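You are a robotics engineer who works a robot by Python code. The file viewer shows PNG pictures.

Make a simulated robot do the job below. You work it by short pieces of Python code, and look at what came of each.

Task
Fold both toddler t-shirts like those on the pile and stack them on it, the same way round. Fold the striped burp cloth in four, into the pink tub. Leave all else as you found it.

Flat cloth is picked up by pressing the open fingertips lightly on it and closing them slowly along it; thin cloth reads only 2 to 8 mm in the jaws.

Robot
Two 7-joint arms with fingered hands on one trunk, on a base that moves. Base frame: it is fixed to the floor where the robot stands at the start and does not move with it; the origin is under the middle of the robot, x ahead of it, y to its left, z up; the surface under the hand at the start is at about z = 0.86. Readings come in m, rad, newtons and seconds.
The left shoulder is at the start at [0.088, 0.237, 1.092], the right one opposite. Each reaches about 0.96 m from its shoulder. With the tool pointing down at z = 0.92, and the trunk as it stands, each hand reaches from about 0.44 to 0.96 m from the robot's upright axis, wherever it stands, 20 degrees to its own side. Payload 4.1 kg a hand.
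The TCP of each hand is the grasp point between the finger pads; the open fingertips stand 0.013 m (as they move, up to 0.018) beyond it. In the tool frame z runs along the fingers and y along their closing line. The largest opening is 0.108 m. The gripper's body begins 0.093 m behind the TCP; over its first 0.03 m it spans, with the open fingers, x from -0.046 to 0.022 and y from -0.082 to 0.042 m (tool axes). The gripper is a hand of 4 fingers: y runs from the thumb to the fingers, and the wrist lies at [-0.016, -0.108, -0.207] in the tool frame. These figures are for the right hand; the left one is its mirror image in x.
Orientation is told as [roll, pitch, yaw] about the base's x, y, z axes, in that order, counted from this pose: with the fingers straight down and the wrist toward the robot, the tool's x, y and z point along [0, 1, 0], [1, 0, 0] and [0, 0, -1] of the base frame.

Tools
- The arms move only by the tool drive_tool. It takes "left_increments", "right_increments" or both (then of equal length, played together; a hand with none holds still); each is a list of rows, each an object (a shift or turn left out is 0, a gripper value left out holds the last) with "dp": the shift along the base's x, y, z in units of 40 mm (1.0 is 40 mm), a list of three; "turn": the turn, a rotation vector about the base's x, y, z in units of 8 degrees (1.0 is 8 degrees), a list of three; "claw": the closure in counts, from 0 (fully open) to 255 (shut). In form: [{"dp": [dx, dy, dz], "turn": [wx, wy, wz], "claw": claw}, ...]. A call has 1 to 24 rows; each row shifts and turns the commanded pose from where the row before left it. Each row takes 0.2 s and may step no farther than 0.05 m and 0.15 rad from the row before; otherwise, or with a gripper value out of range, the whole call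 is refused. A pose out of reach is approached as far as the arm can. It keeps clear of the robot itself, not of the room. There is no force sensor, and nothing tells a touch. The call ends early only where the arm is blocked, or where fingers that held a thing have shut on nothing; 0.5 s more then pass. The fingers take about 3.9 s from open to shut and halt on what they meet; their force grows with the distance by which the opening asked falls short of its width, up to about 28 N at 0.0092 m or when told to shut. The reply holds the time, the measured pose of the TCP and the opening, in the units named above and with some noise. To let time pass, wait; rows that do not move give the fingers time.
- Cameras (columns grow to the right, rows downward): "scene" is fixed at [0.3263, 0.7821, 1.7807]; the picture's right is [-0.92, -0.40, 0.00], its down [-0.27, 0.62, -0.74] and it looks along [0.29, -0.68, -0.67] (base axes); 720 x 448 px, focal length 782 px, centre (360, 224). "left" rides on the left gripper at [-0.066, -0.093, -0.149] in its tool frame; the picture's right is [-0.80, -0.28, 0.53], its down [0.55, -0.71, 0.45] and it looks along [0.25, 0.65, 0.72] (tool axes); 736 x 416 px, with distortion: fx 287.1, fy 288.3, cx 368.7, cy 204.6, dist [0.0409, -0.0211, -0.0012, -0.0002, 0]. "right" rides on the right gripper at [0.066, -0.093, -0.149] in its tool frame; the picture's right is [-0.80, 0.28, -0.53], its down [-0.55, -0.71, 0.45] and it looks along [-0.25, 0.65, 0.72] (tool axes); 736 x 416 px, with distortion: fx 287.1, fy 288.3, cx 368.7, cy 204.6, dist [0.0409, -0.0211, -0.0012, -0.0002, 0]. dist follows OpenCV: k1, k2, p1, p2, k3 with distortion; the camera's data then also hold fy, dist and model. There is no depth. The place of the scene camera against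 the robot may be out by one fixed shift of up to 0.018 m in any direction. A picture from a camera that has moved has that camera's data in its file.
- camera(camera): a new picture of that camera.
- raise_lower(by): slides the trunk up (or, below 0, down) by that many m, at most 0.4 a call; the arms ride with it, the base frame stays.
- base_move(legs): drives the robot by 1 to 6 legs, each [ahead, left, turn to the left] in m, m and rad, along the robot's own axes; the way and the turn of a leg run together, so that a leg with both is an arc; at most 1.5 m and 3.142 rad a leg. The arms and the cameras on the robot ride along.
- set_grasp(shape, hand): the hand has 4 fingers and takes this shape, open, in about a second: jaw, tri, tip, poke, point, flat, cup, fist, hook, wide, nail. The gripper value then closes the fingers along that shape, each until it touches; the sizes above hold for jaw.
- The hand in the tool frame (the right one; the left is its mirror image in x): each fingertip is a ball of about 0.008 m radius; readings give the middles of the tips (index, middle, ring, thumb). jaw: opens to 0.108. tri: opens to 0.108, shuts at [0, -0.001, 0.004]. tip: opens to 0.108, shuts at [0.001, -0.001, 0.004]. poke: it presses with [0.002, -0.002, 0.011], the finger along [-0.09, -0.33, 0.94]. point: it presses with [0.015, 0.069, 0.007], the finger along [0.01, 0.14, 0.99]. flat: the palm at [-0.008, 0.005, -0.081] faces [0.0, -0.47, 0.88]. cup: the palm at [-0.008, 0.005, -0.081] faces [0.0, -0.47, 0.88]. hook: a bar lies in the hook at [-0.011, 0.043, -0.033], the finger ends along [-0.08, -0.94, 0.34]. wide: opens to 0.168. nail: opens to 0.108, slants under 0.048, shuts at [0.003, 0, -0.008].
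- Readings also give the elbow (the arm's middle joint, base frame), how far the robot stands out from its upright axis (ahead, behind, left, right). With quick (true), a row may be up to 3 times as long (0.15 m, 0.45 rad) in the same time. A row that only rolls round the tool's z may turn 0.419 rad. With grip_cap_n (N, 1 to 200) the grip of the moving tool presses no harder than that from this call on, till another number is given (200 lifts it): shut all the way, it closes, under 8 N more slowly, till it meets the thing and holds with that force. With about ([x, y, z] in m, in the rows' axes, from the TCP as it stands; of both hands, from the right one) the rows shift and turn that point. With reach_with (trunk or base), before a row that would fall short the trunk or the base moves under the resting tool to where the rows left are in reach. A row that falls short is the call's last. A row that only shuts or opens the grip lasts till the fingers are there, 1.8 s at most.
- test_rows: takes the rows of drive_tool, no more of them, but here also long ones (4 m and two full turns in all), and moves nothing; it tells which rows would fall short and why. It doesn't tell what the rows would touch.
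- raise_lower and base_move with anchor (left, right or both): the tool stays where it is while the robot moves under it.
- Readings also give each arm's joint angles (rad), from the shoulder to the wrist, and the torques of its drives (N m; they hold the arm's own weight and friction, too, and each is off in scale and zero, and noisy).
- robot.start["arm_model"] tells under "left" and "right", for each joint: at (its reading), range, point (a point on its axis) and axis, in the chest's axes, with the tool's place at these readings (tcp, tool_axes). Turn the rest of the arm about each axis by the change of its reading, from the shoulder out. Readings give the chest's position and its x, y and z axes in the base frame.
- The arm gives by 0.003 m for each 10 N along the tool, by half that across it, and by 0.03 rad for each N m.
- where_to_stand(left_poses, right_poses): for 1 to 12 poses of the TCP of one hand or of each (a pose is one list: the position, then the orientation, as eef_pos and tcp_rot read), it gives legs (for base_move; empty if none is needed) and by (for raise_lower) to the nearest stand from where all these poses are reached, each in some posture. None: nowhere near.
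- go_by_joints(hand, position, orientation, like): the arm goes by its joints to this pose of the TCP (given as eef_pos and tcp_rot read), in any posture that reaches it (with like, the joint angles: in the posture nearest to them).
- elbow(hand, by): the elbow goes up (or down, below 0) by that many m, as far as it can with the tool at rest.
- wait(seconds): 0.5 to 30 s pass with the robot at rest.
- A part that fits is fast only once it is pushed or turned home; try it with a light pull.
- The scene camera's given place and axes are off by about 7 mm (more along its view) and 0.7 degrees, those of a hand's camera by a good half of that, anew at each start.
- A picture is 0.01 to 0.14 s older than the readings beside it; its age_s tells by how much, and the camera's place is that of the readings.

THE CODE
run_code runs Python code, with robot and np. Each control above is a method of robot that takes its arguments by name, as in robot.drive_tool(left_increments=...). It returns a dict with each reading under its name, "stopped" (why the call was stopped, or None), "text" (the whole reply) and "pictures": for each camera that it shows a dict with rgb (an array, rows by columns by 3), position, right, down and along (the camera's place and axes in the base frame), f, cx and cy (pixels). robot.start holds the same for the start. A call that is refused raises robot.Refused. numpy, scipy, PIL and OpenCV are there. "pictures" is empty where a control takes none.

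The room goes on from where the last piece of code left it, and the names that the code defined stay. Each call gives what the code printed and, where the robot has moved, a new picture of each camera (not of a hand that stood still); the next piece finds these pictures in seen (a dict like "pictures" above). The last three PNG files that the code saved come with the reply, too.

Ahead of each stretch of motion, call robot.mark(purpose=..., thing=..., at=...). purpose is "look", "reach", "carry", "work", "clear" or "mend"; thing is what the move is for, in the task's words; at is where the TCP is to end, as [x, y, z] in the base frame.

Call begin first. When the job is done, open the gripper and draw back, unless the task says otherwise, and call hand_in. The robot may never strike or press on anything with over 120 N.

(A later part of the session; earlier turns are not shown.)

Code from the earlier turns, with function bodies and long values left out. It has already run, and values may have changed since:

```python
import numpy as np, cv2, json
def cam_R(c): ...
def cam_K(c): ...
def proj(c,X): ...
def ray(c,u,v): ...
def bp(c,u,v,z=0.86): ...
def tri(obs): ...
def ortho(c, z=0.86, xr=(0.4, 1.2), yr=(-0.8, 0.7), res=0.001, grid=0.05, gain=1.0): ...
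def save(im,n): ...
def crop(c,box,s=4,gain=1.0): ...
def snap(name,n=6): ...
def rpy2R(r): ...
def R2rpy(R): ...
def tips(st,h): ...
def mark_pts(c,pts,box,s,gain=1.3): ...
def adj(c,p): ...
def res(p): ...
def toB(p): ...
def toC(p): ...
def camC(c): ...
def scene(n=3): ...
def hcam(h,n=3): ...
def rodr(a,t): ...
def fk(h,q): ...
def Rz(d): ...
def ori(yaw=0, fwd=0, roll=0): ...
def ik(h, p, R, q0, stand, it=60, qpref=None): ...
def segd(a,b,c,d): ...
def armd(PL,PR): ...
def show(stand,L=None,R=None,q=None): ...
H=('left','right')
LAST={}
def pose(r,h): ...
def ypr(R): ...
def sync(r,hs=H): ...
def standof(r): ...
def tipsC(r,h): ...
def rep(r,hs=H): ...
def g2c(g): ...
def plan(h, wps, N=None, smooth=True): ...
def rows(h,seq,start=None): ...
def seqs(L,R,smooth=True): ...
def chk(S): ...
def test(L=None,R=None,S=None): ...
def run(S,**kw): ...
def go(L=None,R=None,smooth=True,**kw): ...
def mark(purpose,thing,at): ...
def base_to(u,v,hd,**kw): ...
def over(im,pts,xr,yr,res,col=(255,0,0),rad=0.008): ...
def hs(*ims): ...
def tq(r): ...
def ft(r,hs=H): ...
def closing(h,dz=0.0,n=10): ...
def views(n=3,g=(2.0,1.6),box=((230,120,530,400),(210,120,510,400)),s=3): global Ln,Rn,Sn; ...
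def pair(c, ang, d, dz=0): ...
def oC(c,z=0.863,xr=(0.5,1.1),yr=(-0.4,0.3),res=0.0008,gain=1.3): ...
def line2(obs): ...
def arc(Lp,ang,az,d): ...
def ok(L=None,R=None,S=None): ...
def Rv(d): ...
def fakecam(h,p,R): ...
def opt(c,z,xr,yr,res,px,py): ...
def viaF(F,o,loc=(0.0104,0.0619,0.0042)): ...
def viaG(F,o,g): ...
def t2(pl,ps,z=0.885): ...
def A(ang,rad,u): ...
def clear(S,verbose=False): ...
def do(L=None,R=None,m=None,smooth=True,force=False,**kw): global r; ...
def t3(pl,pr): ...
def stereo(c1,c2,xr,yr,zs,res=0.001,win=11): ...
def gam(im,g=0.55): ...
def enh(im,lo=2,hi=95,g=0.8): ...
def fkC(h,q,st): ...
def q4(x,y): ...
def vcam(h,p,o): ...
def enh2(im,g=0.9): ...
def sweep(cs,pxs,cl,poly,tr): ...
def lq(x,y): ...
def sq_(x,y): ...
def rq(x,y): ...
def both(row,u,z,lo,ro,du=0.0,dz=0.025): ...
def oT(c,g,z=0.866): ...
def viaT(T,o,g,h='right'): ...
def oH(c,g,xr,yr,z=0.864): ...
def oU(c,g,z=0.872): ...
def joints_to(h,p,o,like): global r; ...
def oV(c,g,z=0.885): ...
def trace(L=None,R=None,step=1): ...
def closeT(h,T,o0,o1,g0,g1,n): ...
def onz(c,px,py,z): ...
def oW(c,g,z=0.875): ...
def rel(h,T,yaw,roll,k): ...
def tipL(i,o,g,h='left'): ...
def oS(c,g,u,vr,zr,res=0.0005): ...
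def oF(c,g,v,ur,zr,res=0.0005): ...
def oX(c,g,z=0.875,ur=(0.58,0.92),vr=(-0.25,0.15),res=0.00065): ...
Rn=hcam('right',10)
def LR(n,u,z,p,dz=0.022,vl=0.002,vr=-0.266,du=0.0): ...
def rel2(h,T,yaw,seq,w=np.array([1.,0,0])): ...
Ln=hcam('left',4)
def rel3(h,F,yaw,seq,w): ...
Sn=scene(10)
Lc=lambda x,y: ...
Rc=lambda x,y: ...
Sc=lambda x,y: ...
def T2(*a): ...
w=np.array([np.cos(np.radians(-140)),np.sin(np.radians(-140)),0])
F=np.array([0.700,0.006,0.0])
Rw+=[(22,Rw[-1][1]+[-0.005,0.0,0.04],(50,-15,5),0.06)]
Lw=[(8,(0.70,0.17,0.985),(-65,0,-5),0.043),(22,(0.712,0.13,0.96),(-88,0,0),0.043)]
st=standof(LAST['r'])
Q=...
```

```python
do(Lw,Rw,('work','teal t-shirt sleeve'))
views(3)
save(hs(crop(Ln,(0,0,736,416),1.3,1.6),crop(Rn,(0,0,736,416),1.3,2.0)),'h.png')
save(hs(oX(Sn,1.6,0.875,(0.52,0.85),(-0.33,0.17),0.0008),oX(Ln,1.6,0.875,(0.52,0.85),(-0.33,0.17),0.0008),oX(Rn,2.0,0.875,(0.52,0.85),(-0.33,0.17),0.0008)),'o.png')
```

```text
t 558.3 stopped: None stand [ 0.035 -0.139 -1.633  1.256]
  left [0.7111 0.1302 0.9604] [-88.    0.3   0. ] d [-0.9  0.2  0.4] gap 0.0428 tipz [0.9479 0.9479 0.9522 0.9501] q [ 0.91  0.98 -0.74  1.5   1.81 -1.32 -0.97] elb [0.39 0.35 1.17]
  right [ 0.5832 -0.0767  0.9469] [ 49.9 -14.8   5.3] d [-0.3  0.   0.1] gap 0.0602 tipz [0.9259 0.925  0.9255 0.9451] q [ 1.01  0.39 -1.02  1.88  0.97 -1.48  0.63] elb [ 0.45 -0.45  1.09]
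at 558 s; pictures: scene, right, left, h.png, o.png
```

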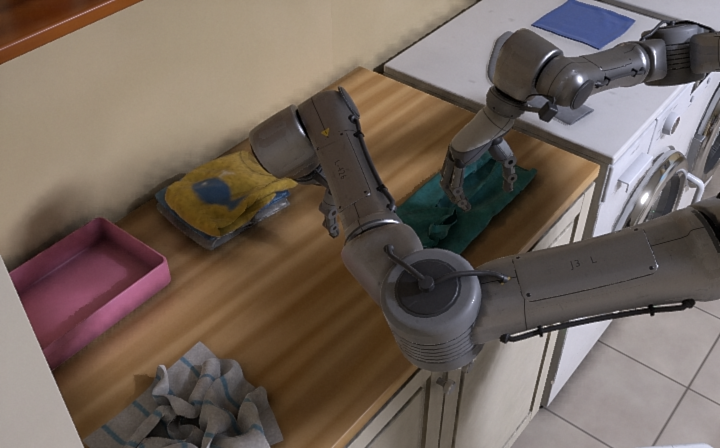

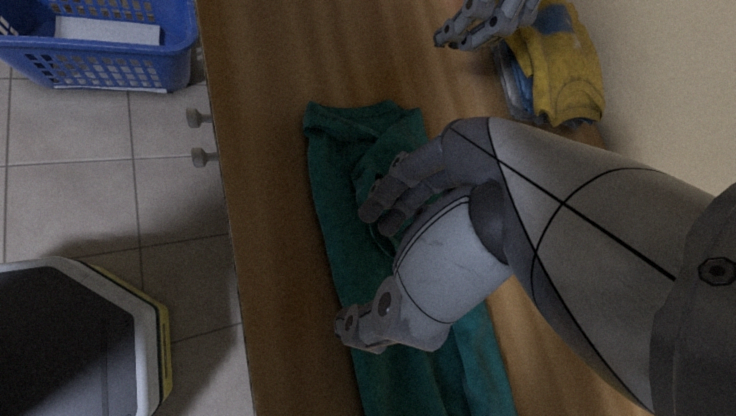

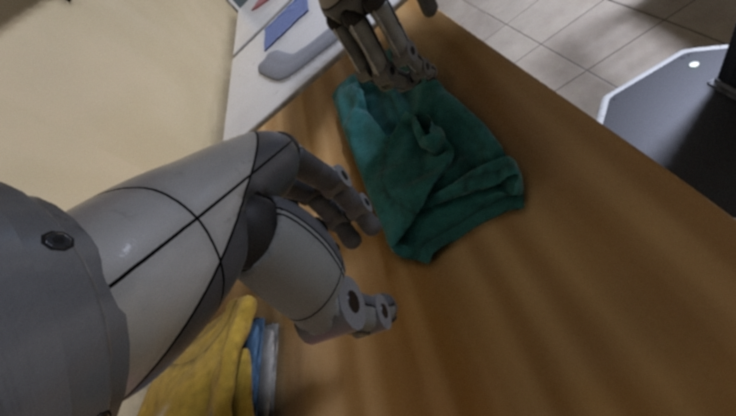

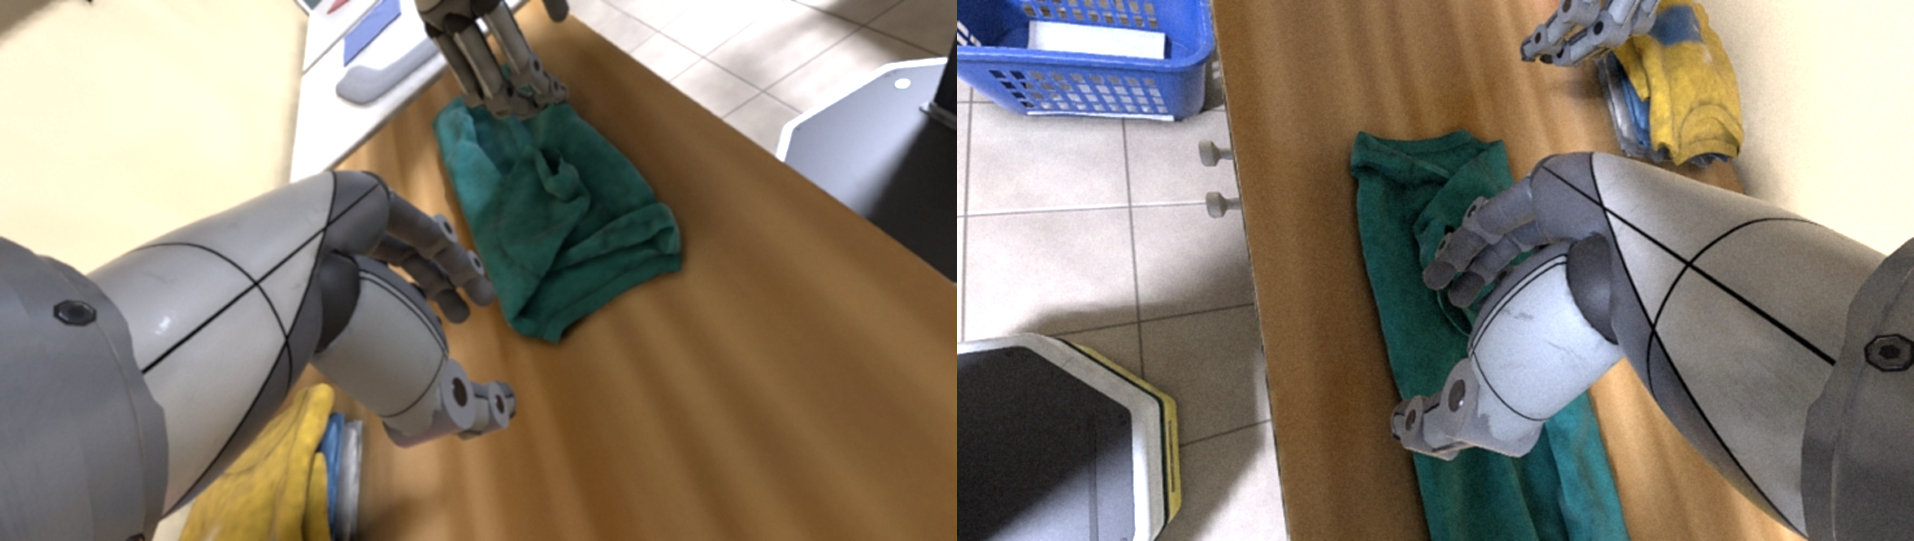

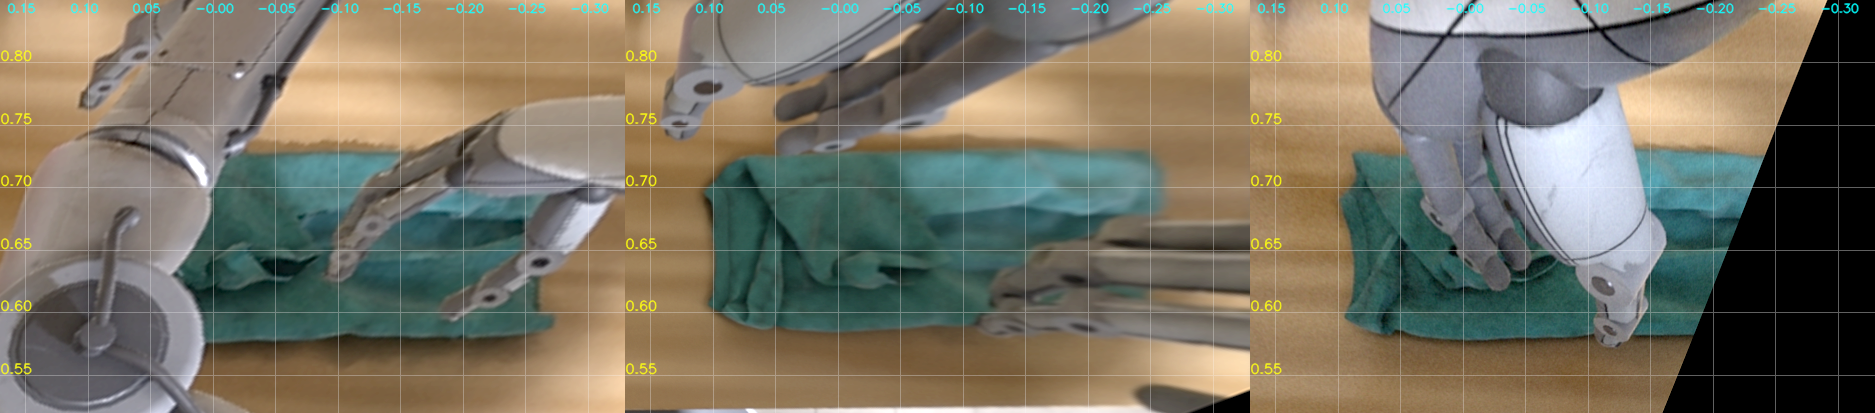

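```python
Lw=[(9,(0.709,0.076,0.925),(-90,0,0),0.045),(13,(0.709,0.074,0.885),None,None),(16,(0.709,0.074,0.8722),None,None)]
Rw=[(9,(0.601,0.070,0.925),(90,0,0),0.048),(13,(0.601,0.074,0.885),None,None),(16,(0.601,0.074,0.8722),None,None)]
trace(Lw,Rw,4)
if do(Lw,Rw,('reach','teal t-shirt shoulders')):
    views(2)
    save(hs(crop(Ln,(230,100,560,416),3,1.8),crop(Rn,(180,100,510,416),3,2.2)),'h.png')
```

```text
0  l [ 0.93  0.95 -0.75  1.46  1.8  -1.32 -0.98] el [0.4  0.34 1.17] e 0.000 r [ 1.05  0.34 -1.05  1.79  0.99 -1.41  0.54] el [ 0.45 -0.43  1.1 ] e 0.000 0.21
4  l [ 0.93  0.91 -0.78  1.48  1.77 -1.29 -0.95] el [0.41 0.33 1.16] e 0.000 r [ 1.14  0.21 -1.11  1.59  1.08 -1.19  0.21] el [ 0.46 -0.37  1.11] e 0.000 0.13
8  l [ 0.92  0.87 -0.8   1.46  1.74 -1.27 -0.96] el [0.41 0.32 1.14] e 0.000 r [ 1.17  0.16 -1.14  1.45  1.26 -1.04 -0.21] el [ 0.47 -0.35  1.12] e 0.000 0.11
12  l [ 0.88  0.83 -0.82  1.41  1.71 -1.23 -1.01] el [0.41 0.31 1.13] e 0.000 r [ 1.14  0.13 -1.19  1.38  1.25 -0.98 -0.25] el [ 0.46 -0.34  1.1 ] e 0.000 0.11
15  l [ 0.87  0.82 -0.82  1.39  1.71 -1.22 -1.03] el [0.41 0.31 1.12] e 0.000 r [ 1.13  0.12 -1.2   1.36  1.25 -0.95 -0.26] el [ 0.46 -0.34  1.1 ] e 0.000 0.11
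every row is in reach
t 562.0 stopped: None stand [ 0.035 -0.139 -1.633  1.257]
  left [0.7086 0.0731 0.8758] [-90.    0.5   0.1] d [-0.4 -0.9  3.6] gap 0.045 tipz [0.8635 0.8635 0.8678 0.8641] q [ 0.86  0.84 -0.82  1.44  1.71 -1.21 -1.  ] elb [0.41 0.32 1.12]
  right [0.6003 0.0738 0.8744] [90.  -0.2  0. ] d [-0.7 -0.2  2.2] gap 0.0485 tipz [0.8613 0.862  0.8654 0.8636] q [ 1.07  0.1  -1.12  1.4   1.16 -1.04 -0.26] elb [ 0.45 -0.34  1.08]
at 562 s; pictures: scene, right, left, h.png
```

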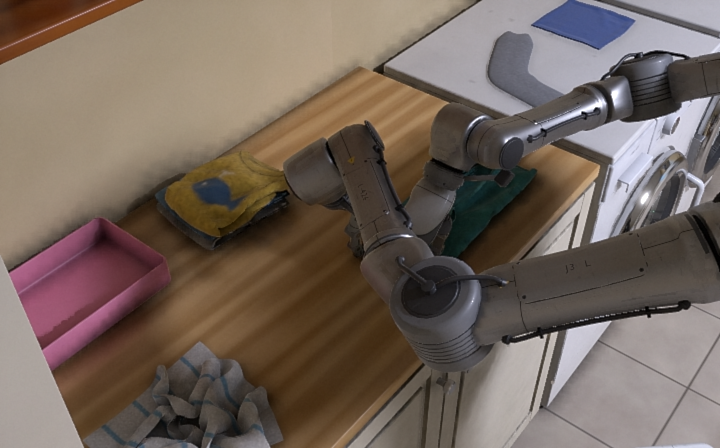

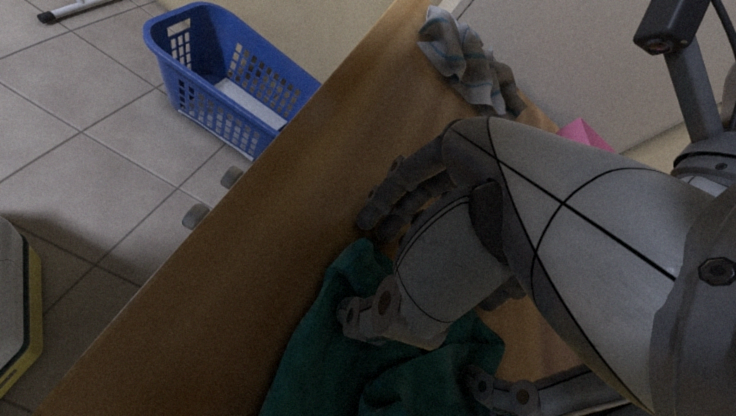

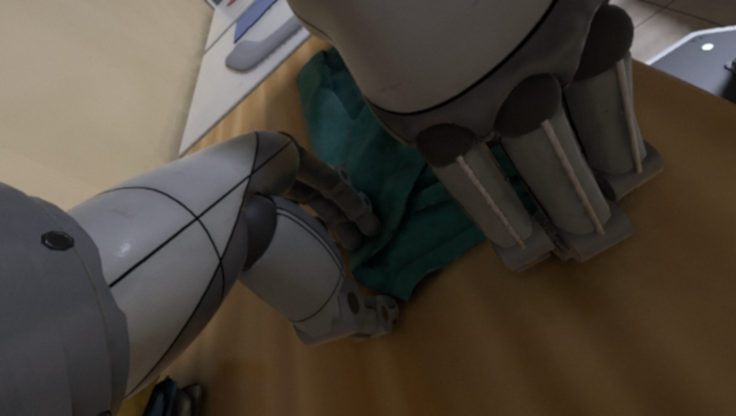

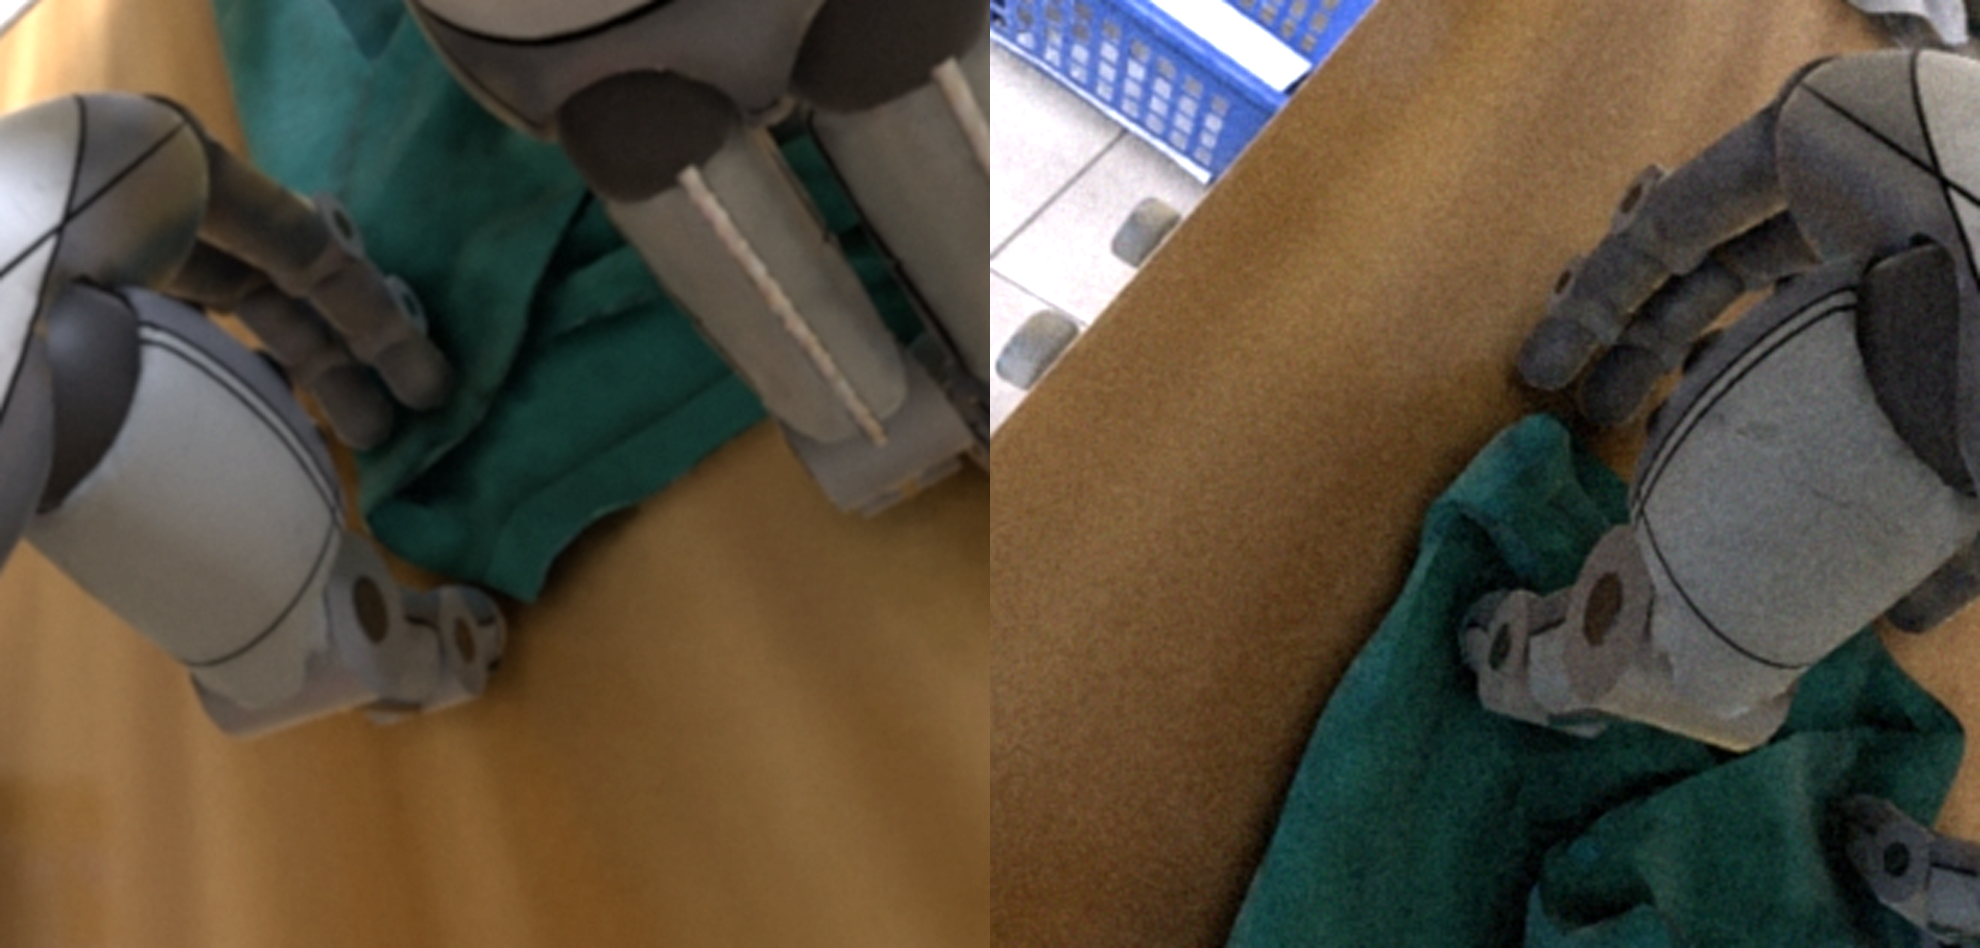

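```python
Lw=[(9,None,None,0.0),(12,None,None,0.0)]; Rw=[(9,None,None,0.0),(12,None,None,0.0)]
if do(Lw,Rw,('work','teal t-shirt shoulders'),smooth=False):
    Lw=[(3,(0.709,0.070,0.895),None,None),(7,(0.709,0.045,0.94),(-90,-3,0),None)]
    Rw=[(3,(0.601,0.070,0.895),None,None),(7,(0.601,0.045,0.94),(90,3,0),None)]
    do(Lw,Rw,('work','teal t-shirt half fold'))
    views(3)
    save(hs(crop(Ln,(230,20,600,416),2.5,1.8),crop(Rn,(140,20,510,416),2.5,2.2)),'h.png')
    save(oX(Sn,1.6,0.87,(0.52,0.85),(-0.33,0.17),0.0008),'o.png')
```

```text
t 565.5 stopped: None stand [ 0.035 -0.139 -1.633  1.256]
  left [0.7089 0.0735 0.8755] [-90.1   0.3   0. ] d [-0.1 -0.5  3.3] gap 0.0052 tipz [0.8633 0.8643 0.8669 0.8678] q [ 0.87  0.84 -0.82  1.44  1.71 -1.21 -1.  ] elb [0.41 0.32 1.12]
  right [0.601  0.0738 0.8736] [89.9  0.1  0.1] d [-0.  -0.2  1.4] gap 0.0067 tipz [0.8615 0.8637 0.8643 0.8654] q [ 1.06  0.1  -1.12  1.4   1.16 -1.04 -0.27] elb [ 0.45 -0.34  1.08]
t 567.5 stopped: None stand [ 0.035 -0.139 -1.633  1.256]
  left [0.7083 0.045  0.9405] [-90.   -2.7  -0.1] d [-0.7 -0.   0.5] gap 0.0014 tipz [0.9267 0.9281 0.9323 0.932 ] q [ 0.96  0.86 -0.82  1.56  1.68 -1.28 -0.82] elb [0.42 0.31 1.15]
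  right [0.6004 0.0445 0.9401] [89.8  3.   0.4] d [-0.6 -0.5  0.1] gap 0.0062 tipz [0.929  0.9293 0.9319 0.9317] q [ 1.08  0.22 -1.03  1.6   1.21 -1.11 -0.2 ] elb [ 0.46 -0.38  1.09]
at 568 s; pictures: scene, right, left, h.png, o.png
```

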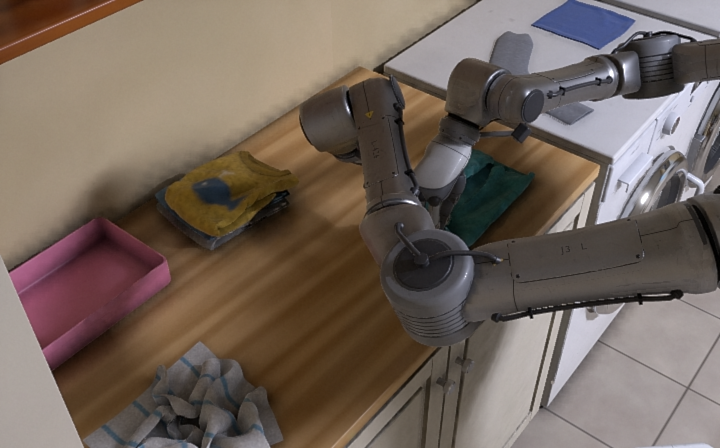

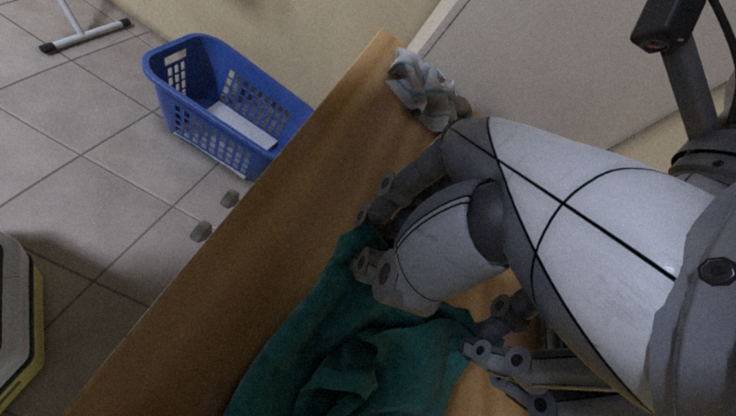

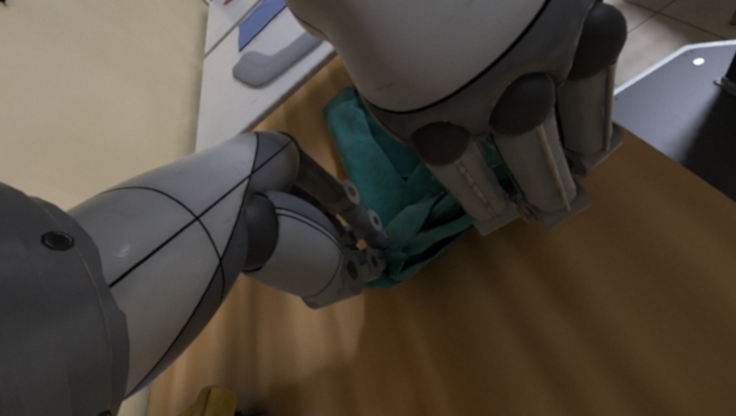

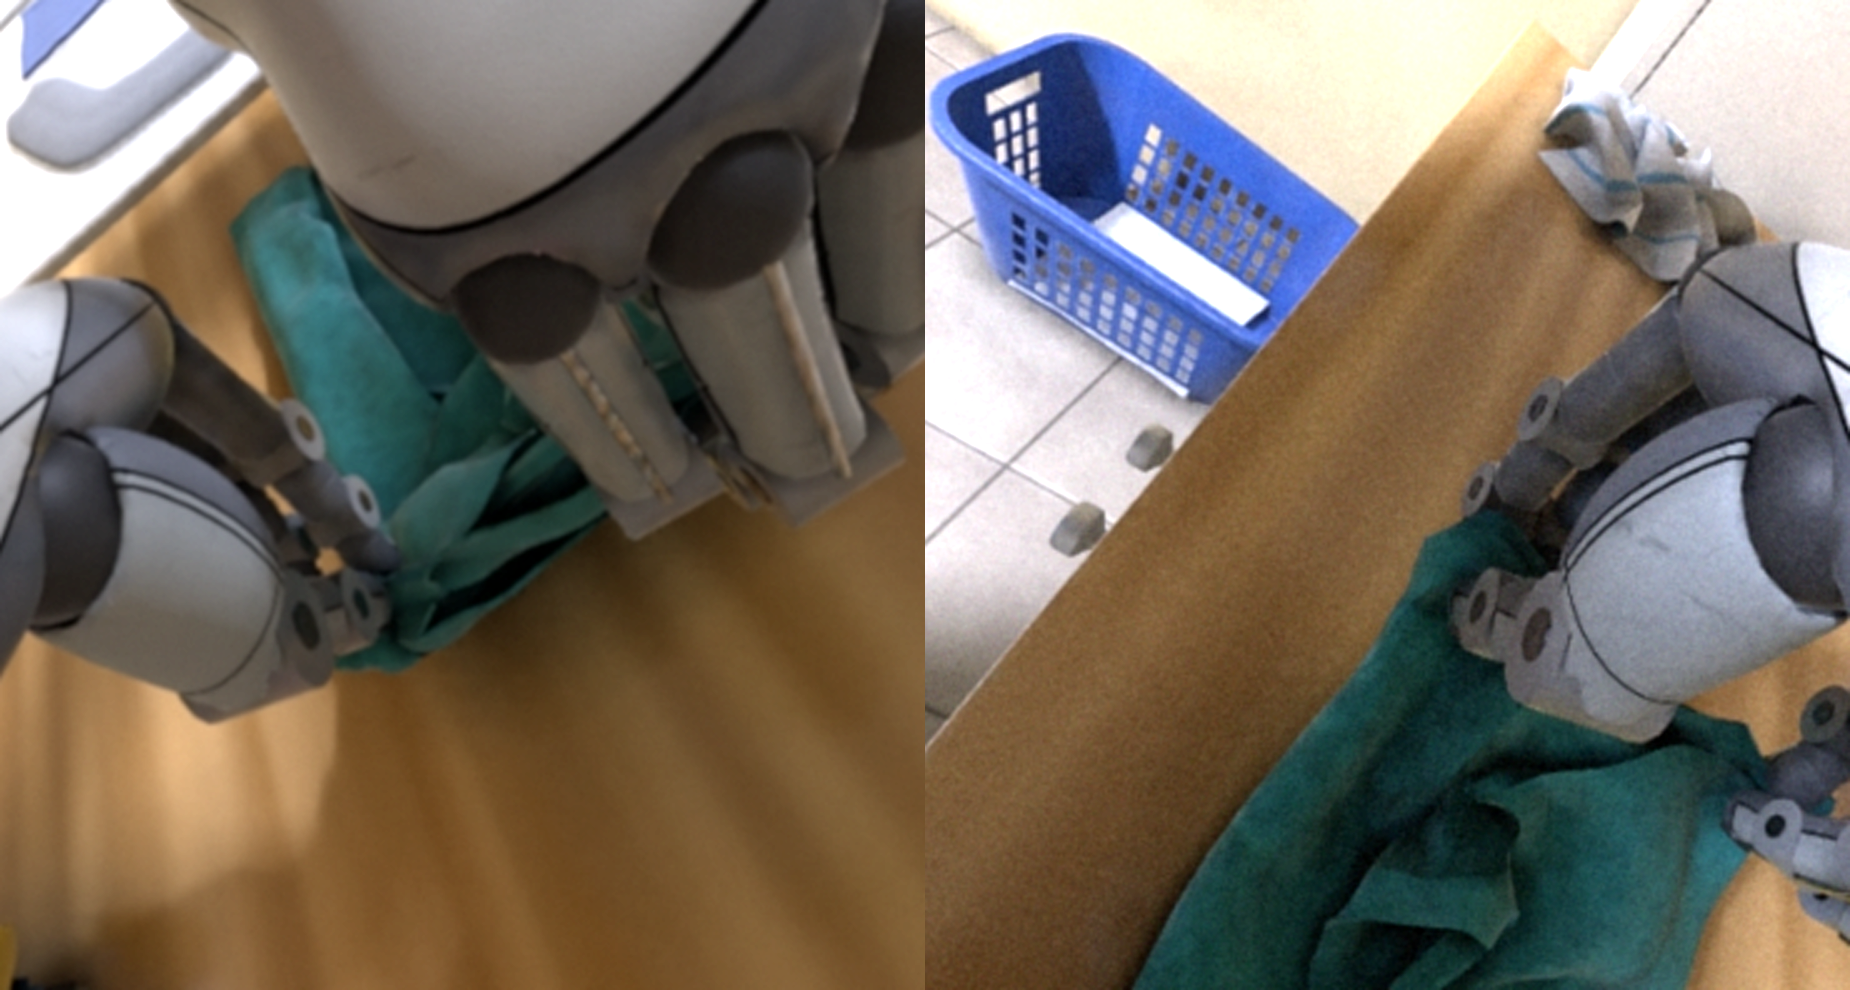

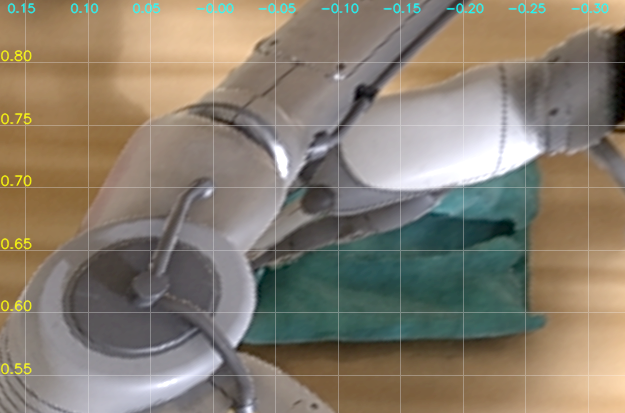

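```python
A=[(5,-0.02,0.985,7),(9,-0.08,0.995,11),(14,-0.15,0.968,17),(19,-0.195,0.925,22)]
Lw=[(n,(0.709,v,z),(-90,-f,0),None) for n,v,z,f in A]; Rw=[(n,(0.601,v,z),(90,f,0),None) for n,v,z,f in A]
trace(Lw,Rw,6)
do(Lw,Rw,('work','teal t-shirt half fold'))
views(3)
save(hs(crop(Ln,(230,20,600,416),2.5,1.8),crop(Rn,(140,20,510,416),2.5,2.2)),'h.png')
save(hs(oX(Sn,1.6,0.875,(0.52,0.85),(-0.33,0.07),0.0007),oX(Ln,1.6,0.875,(0.52,0.85),(-0.33,0.07),0.0007),oX(Rn,2.0,0.875,(0.52,0.85),(-0.33,0.07),0.0007)),'o.png')
```

```text
0  l [ 0.99  0.83 -0.84  1.53  1.67 -1.29 -0.8 ] el [0.43 0.3  1.16] e 0.000 r [ 1.09  0.24 -1.02  1.6   1.24 -1.11 -0.23] el [ 0.46 -0.39  1.1 ] e 0.000 0.11
6  l [ 1.14  0.72 -0.93  1.55  1.59 -1.33 -0.59] el [0.47 0.25 1.18] e 0.000 r [ 1.04  0.48 -0.94  1.81  1.38 -1.08 -0.27] el [ 0.45 -0.48  1.11] e 0.000 0.11
12  l [ 1.26  0.52 -1.07  1.43  1.49 -1.33 -0.46] el [0.5  0.17 1.19] e 0.000 r [ 0.89  0.68 -0.85  1.9   1.55 -0.99 -0.49] el [ 0.4  -0.56  1.1 ] e 0.000 0.11
18  l [ 1.3   0.32 -1.19  1.22  1.43 -1.31 -0.45] el [0.5  0.09 1.18] e 0.000 r [ 0.73  0.75 -0.77  1.83  1.73 -0.95 -0.79] el [ 0.36 -0.6   1.07] e 0.000 0.11
every row is in reach
t 572.7 stopped: None stand [ 0.035 -0.139 -1.633  1.257]
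  left [ 0.7092 -0.1955  0.9253] [-90.2 -21.6   0. ] d [ 0.2 -0.5  0.3] gap 0.0014 tipz [0.9078 0.9106 0.9162 0.9166] q [ 1.27  0.32 -1.13  1.27  1.37 -1.35 -0.42] elb [0.5  0.1  1.17]
  right [ 0.6008 -0.1952  0.9249] [89.8 22.1  0.5] d [-0.2 -0.2 -0.1] gap 0.0 tipz [0.9167 0.9163 0.9167 0.9144] q [ 0.68  0.71 -0.69  1.87  1.66 -1.02 -0.75] elb [ 0.35 -0.59  1.05]
at 573 s; pictures: scene, right, left, h.png, o.png
```

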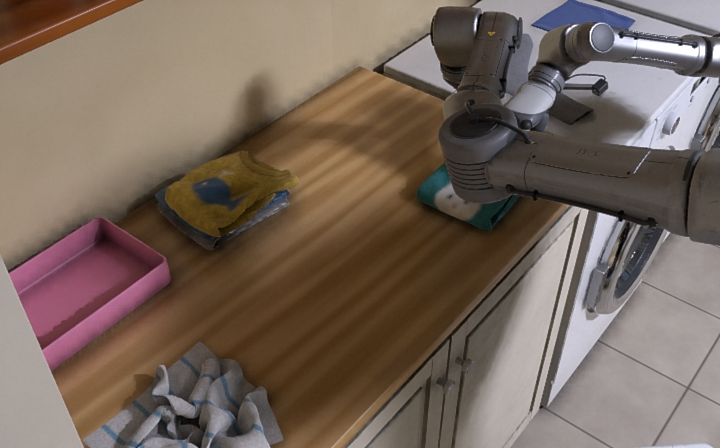

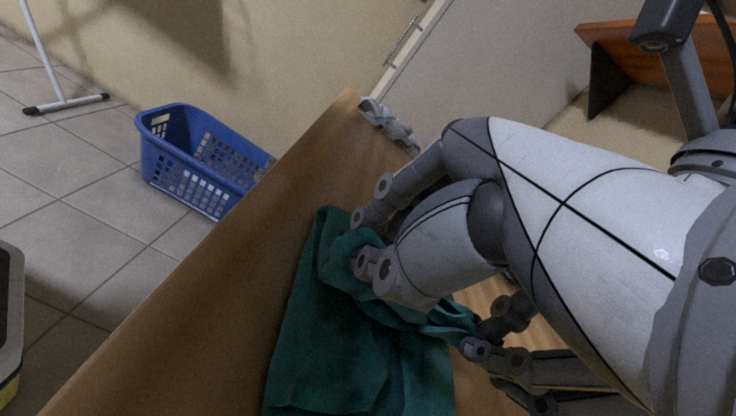

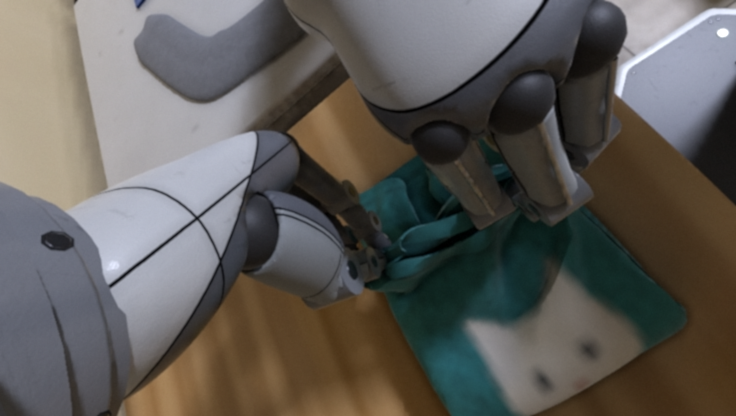

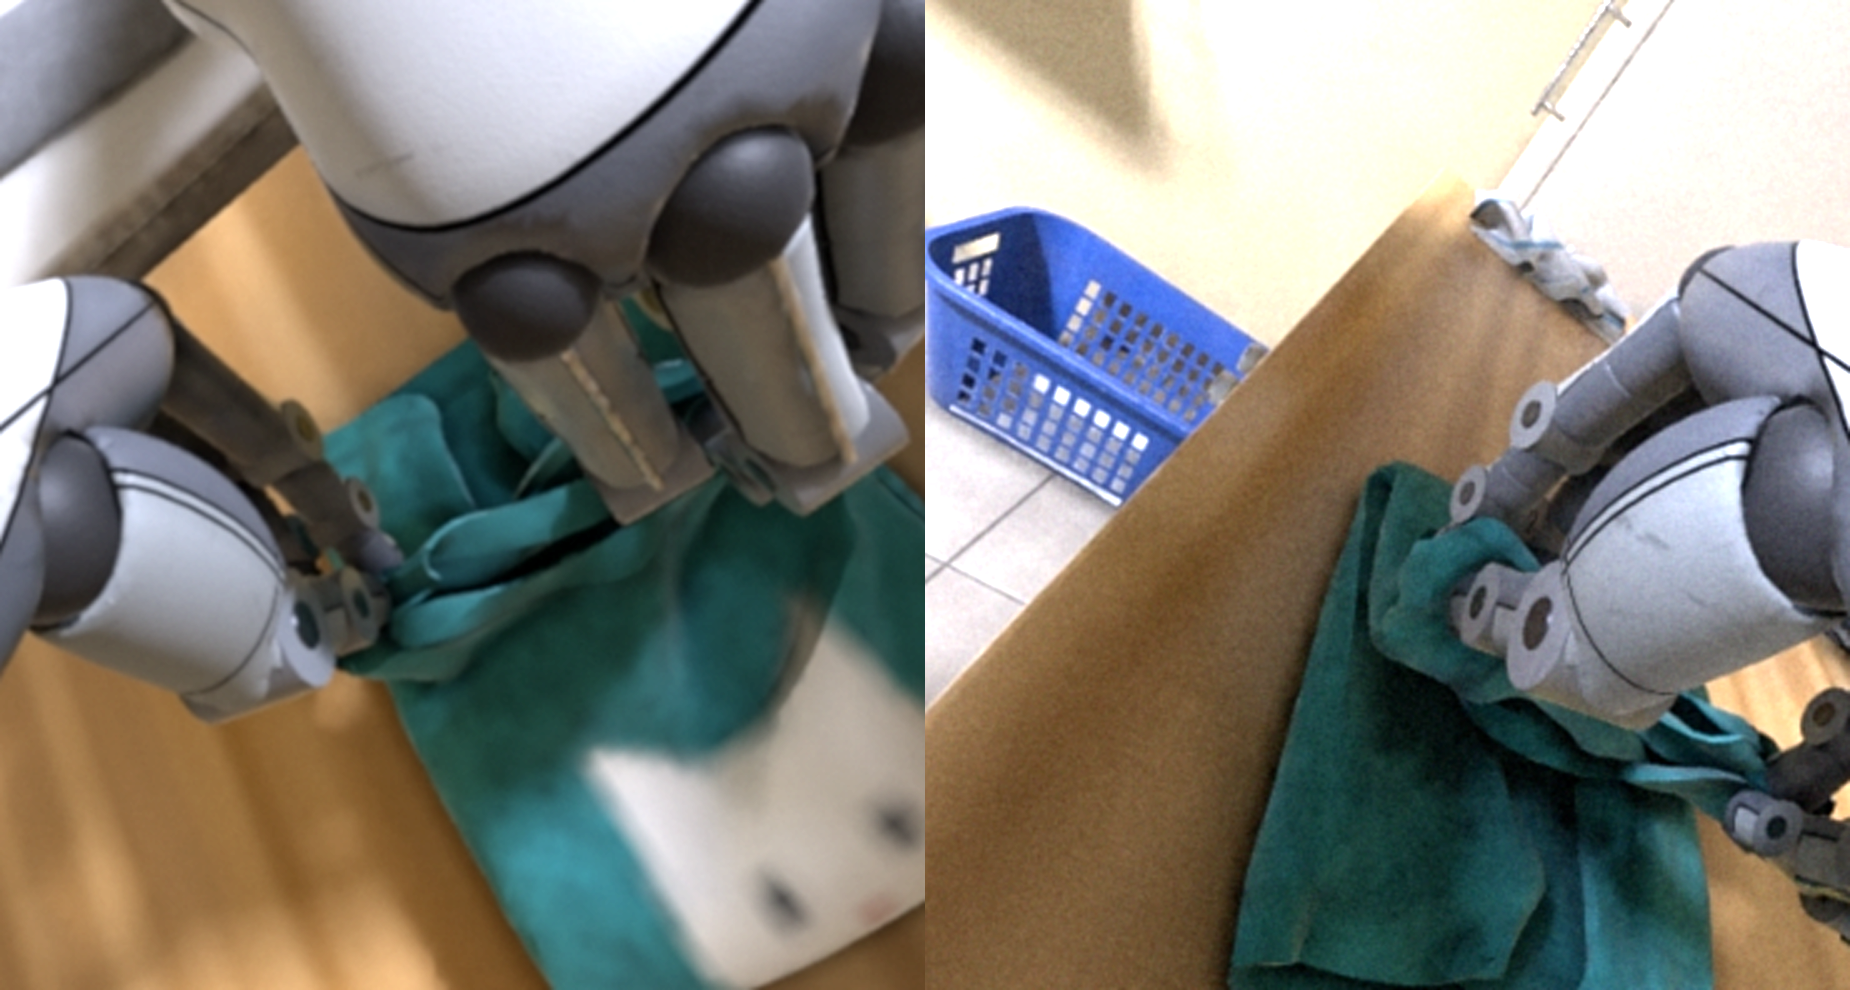

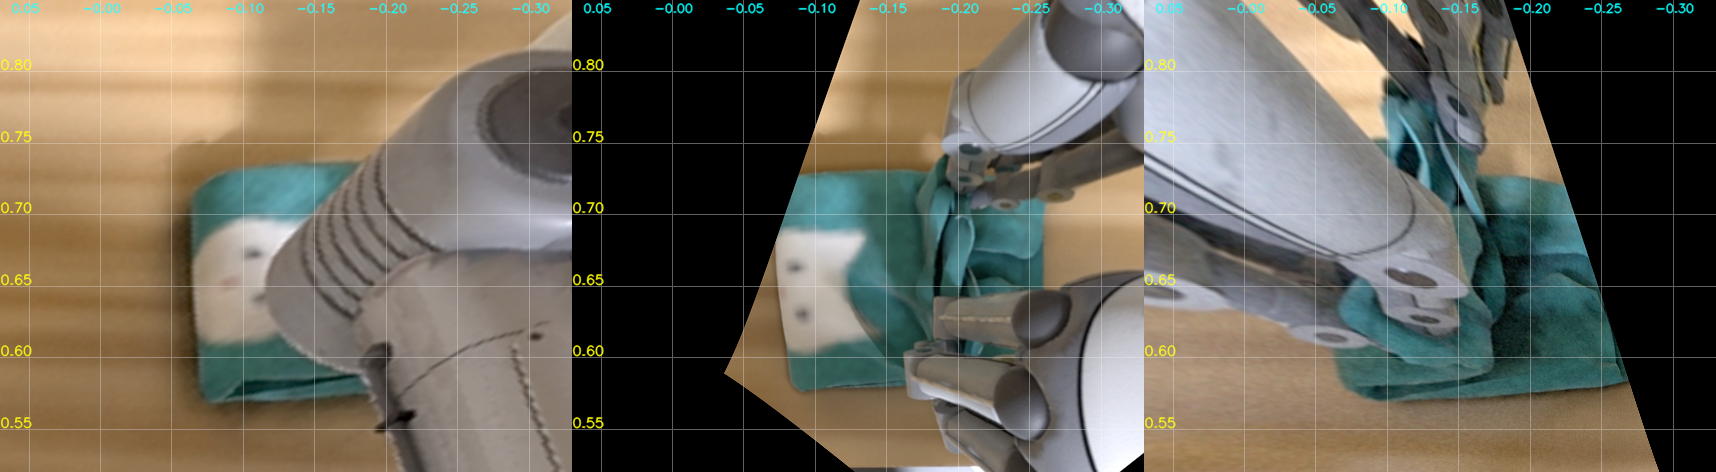

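```python
A=[(5,-0.220,0.910,25),(9,-0.231,0.897,25)]
Lw=[(n,(0.711,v,z),(-90,-f,0),None) for n,v,z,f in A]; Rw=[(n,(0.600,v,z-0.003),(90,f,0),None) for n,v,z,f in A]
do(Lw,Rw,('work','teal t-shirt half fold'))
views(3)
save(hs(crop(Ln,(230,20,700,416),2.2,1.8),crop(Rn,(200,120,560,416),2.2*396/296,2.4)),'h.png')
save(hs(oX(Sn,1.6,0.875,(0.52,0.85),(-0.33,0.07),0.0007),oX(Ln,1.6,0.875,(0.52,0.85),(-0.33,0.07),0.0007),oX(Rn,2.0,0.875,(0.52,0.85),(-0.33,0.07),0.0007)),'o.png')
```

```text
t 575.0 stopped: None stand [ 0.035 -0.139 -1.633  1.257]
  left [ 0.7111 -0.2317  0.8965] [-90.  -24.7  -0.1] d [ 0.1 -0.7 -0.5] gap 0.0014 tipz [0.8785 0.8815 0.8872 0.8878] q [ 1.29  0.18 -1.18  1.08  1.34 -1.33 -0.45] elb [0.5  0.04 1.16]
  right [ 0.5998 -0.2314  0.894 ] [89.9 25.   0.3] d [-0.2 -0.4  0. ] gap 0.0 tipz [0.8863 0.8858 0.886  0.8834] q [ 0.59  0.73 -0.63  1.8   1.77 -1.03 -0.94] elb [ 0.32 -0.6   1.03]
at 575 s; pictures: scene, right, left, o.png
```

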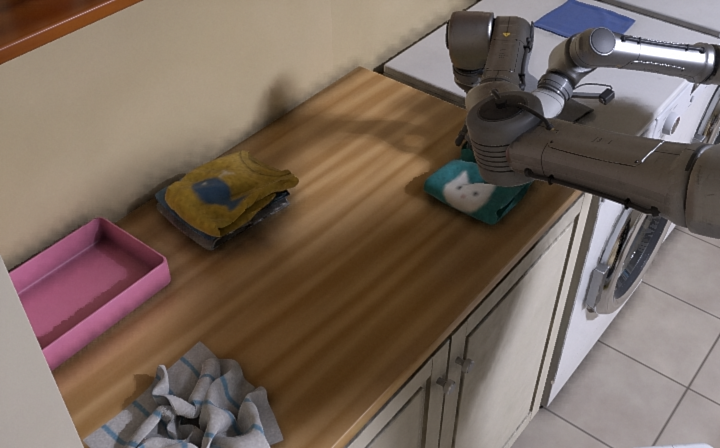

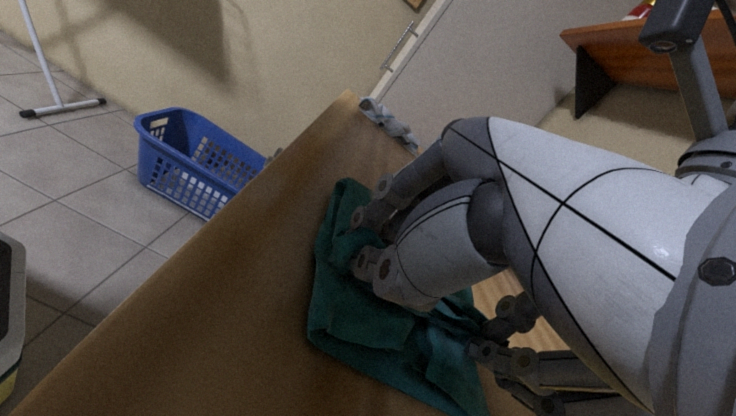

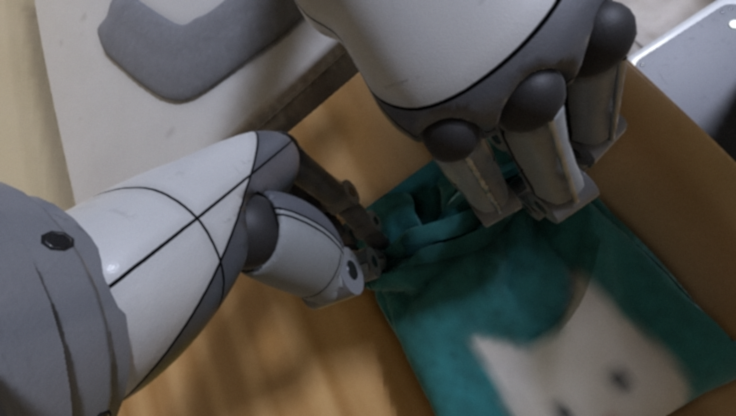

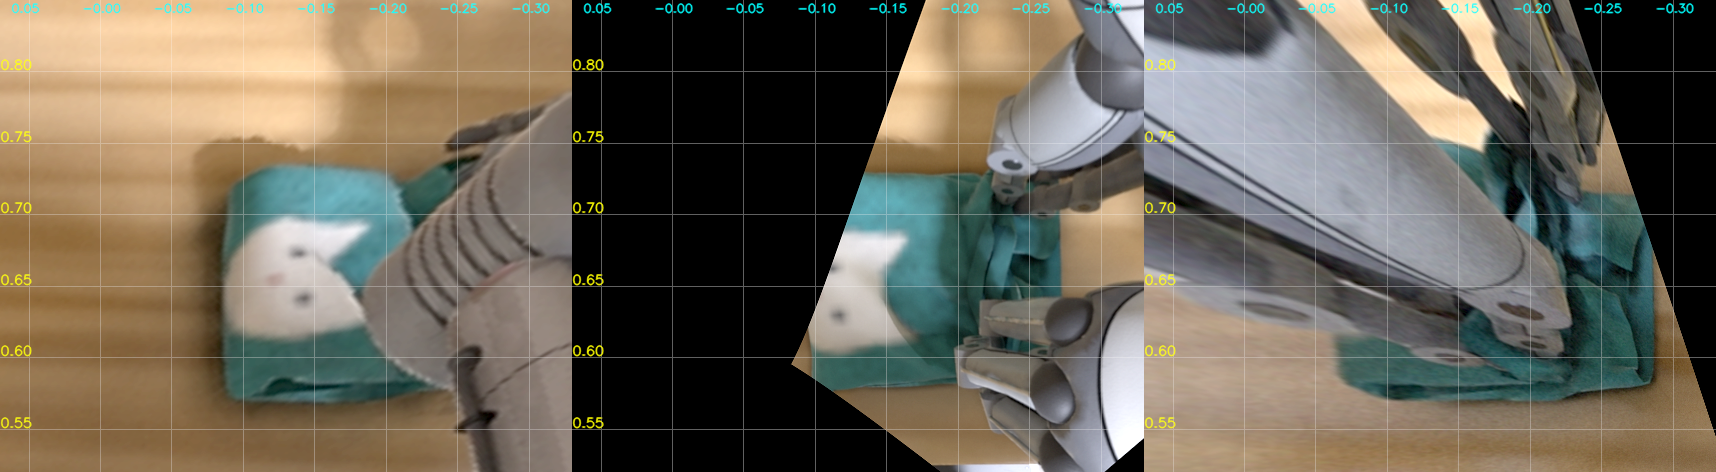

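```python
views(6)
save(hs(crop(Ln,(340,130,600,370),3.7,2.3),crop(Rn,(290,176,530,416),3.7,3.0)),'h.png')
for p in [(430,160),(370,205),(400,175)]: print('L',p,np.round(onz(Ln,*p,0.865),3))
for p in [(307,340),(400,390),(440,413)]: print('R',p,np.round(onz(Rn,*p,0.863),3))
```

```text
L (430, 160) [ 0.645 -0.276  0.865]
L (370, 205) [ 0.701 -0.274  0.865]
L (400, 175) [ 0.669 -0.28   0.865]
R (307, 340) [ 0.587 -0.275  0.863]
R (400, 390) [ 0.651 -0.276  0.863]
R (440, 413) [ 0.682 -0.278  0.863]
at 578 s; pictures: h.png
```

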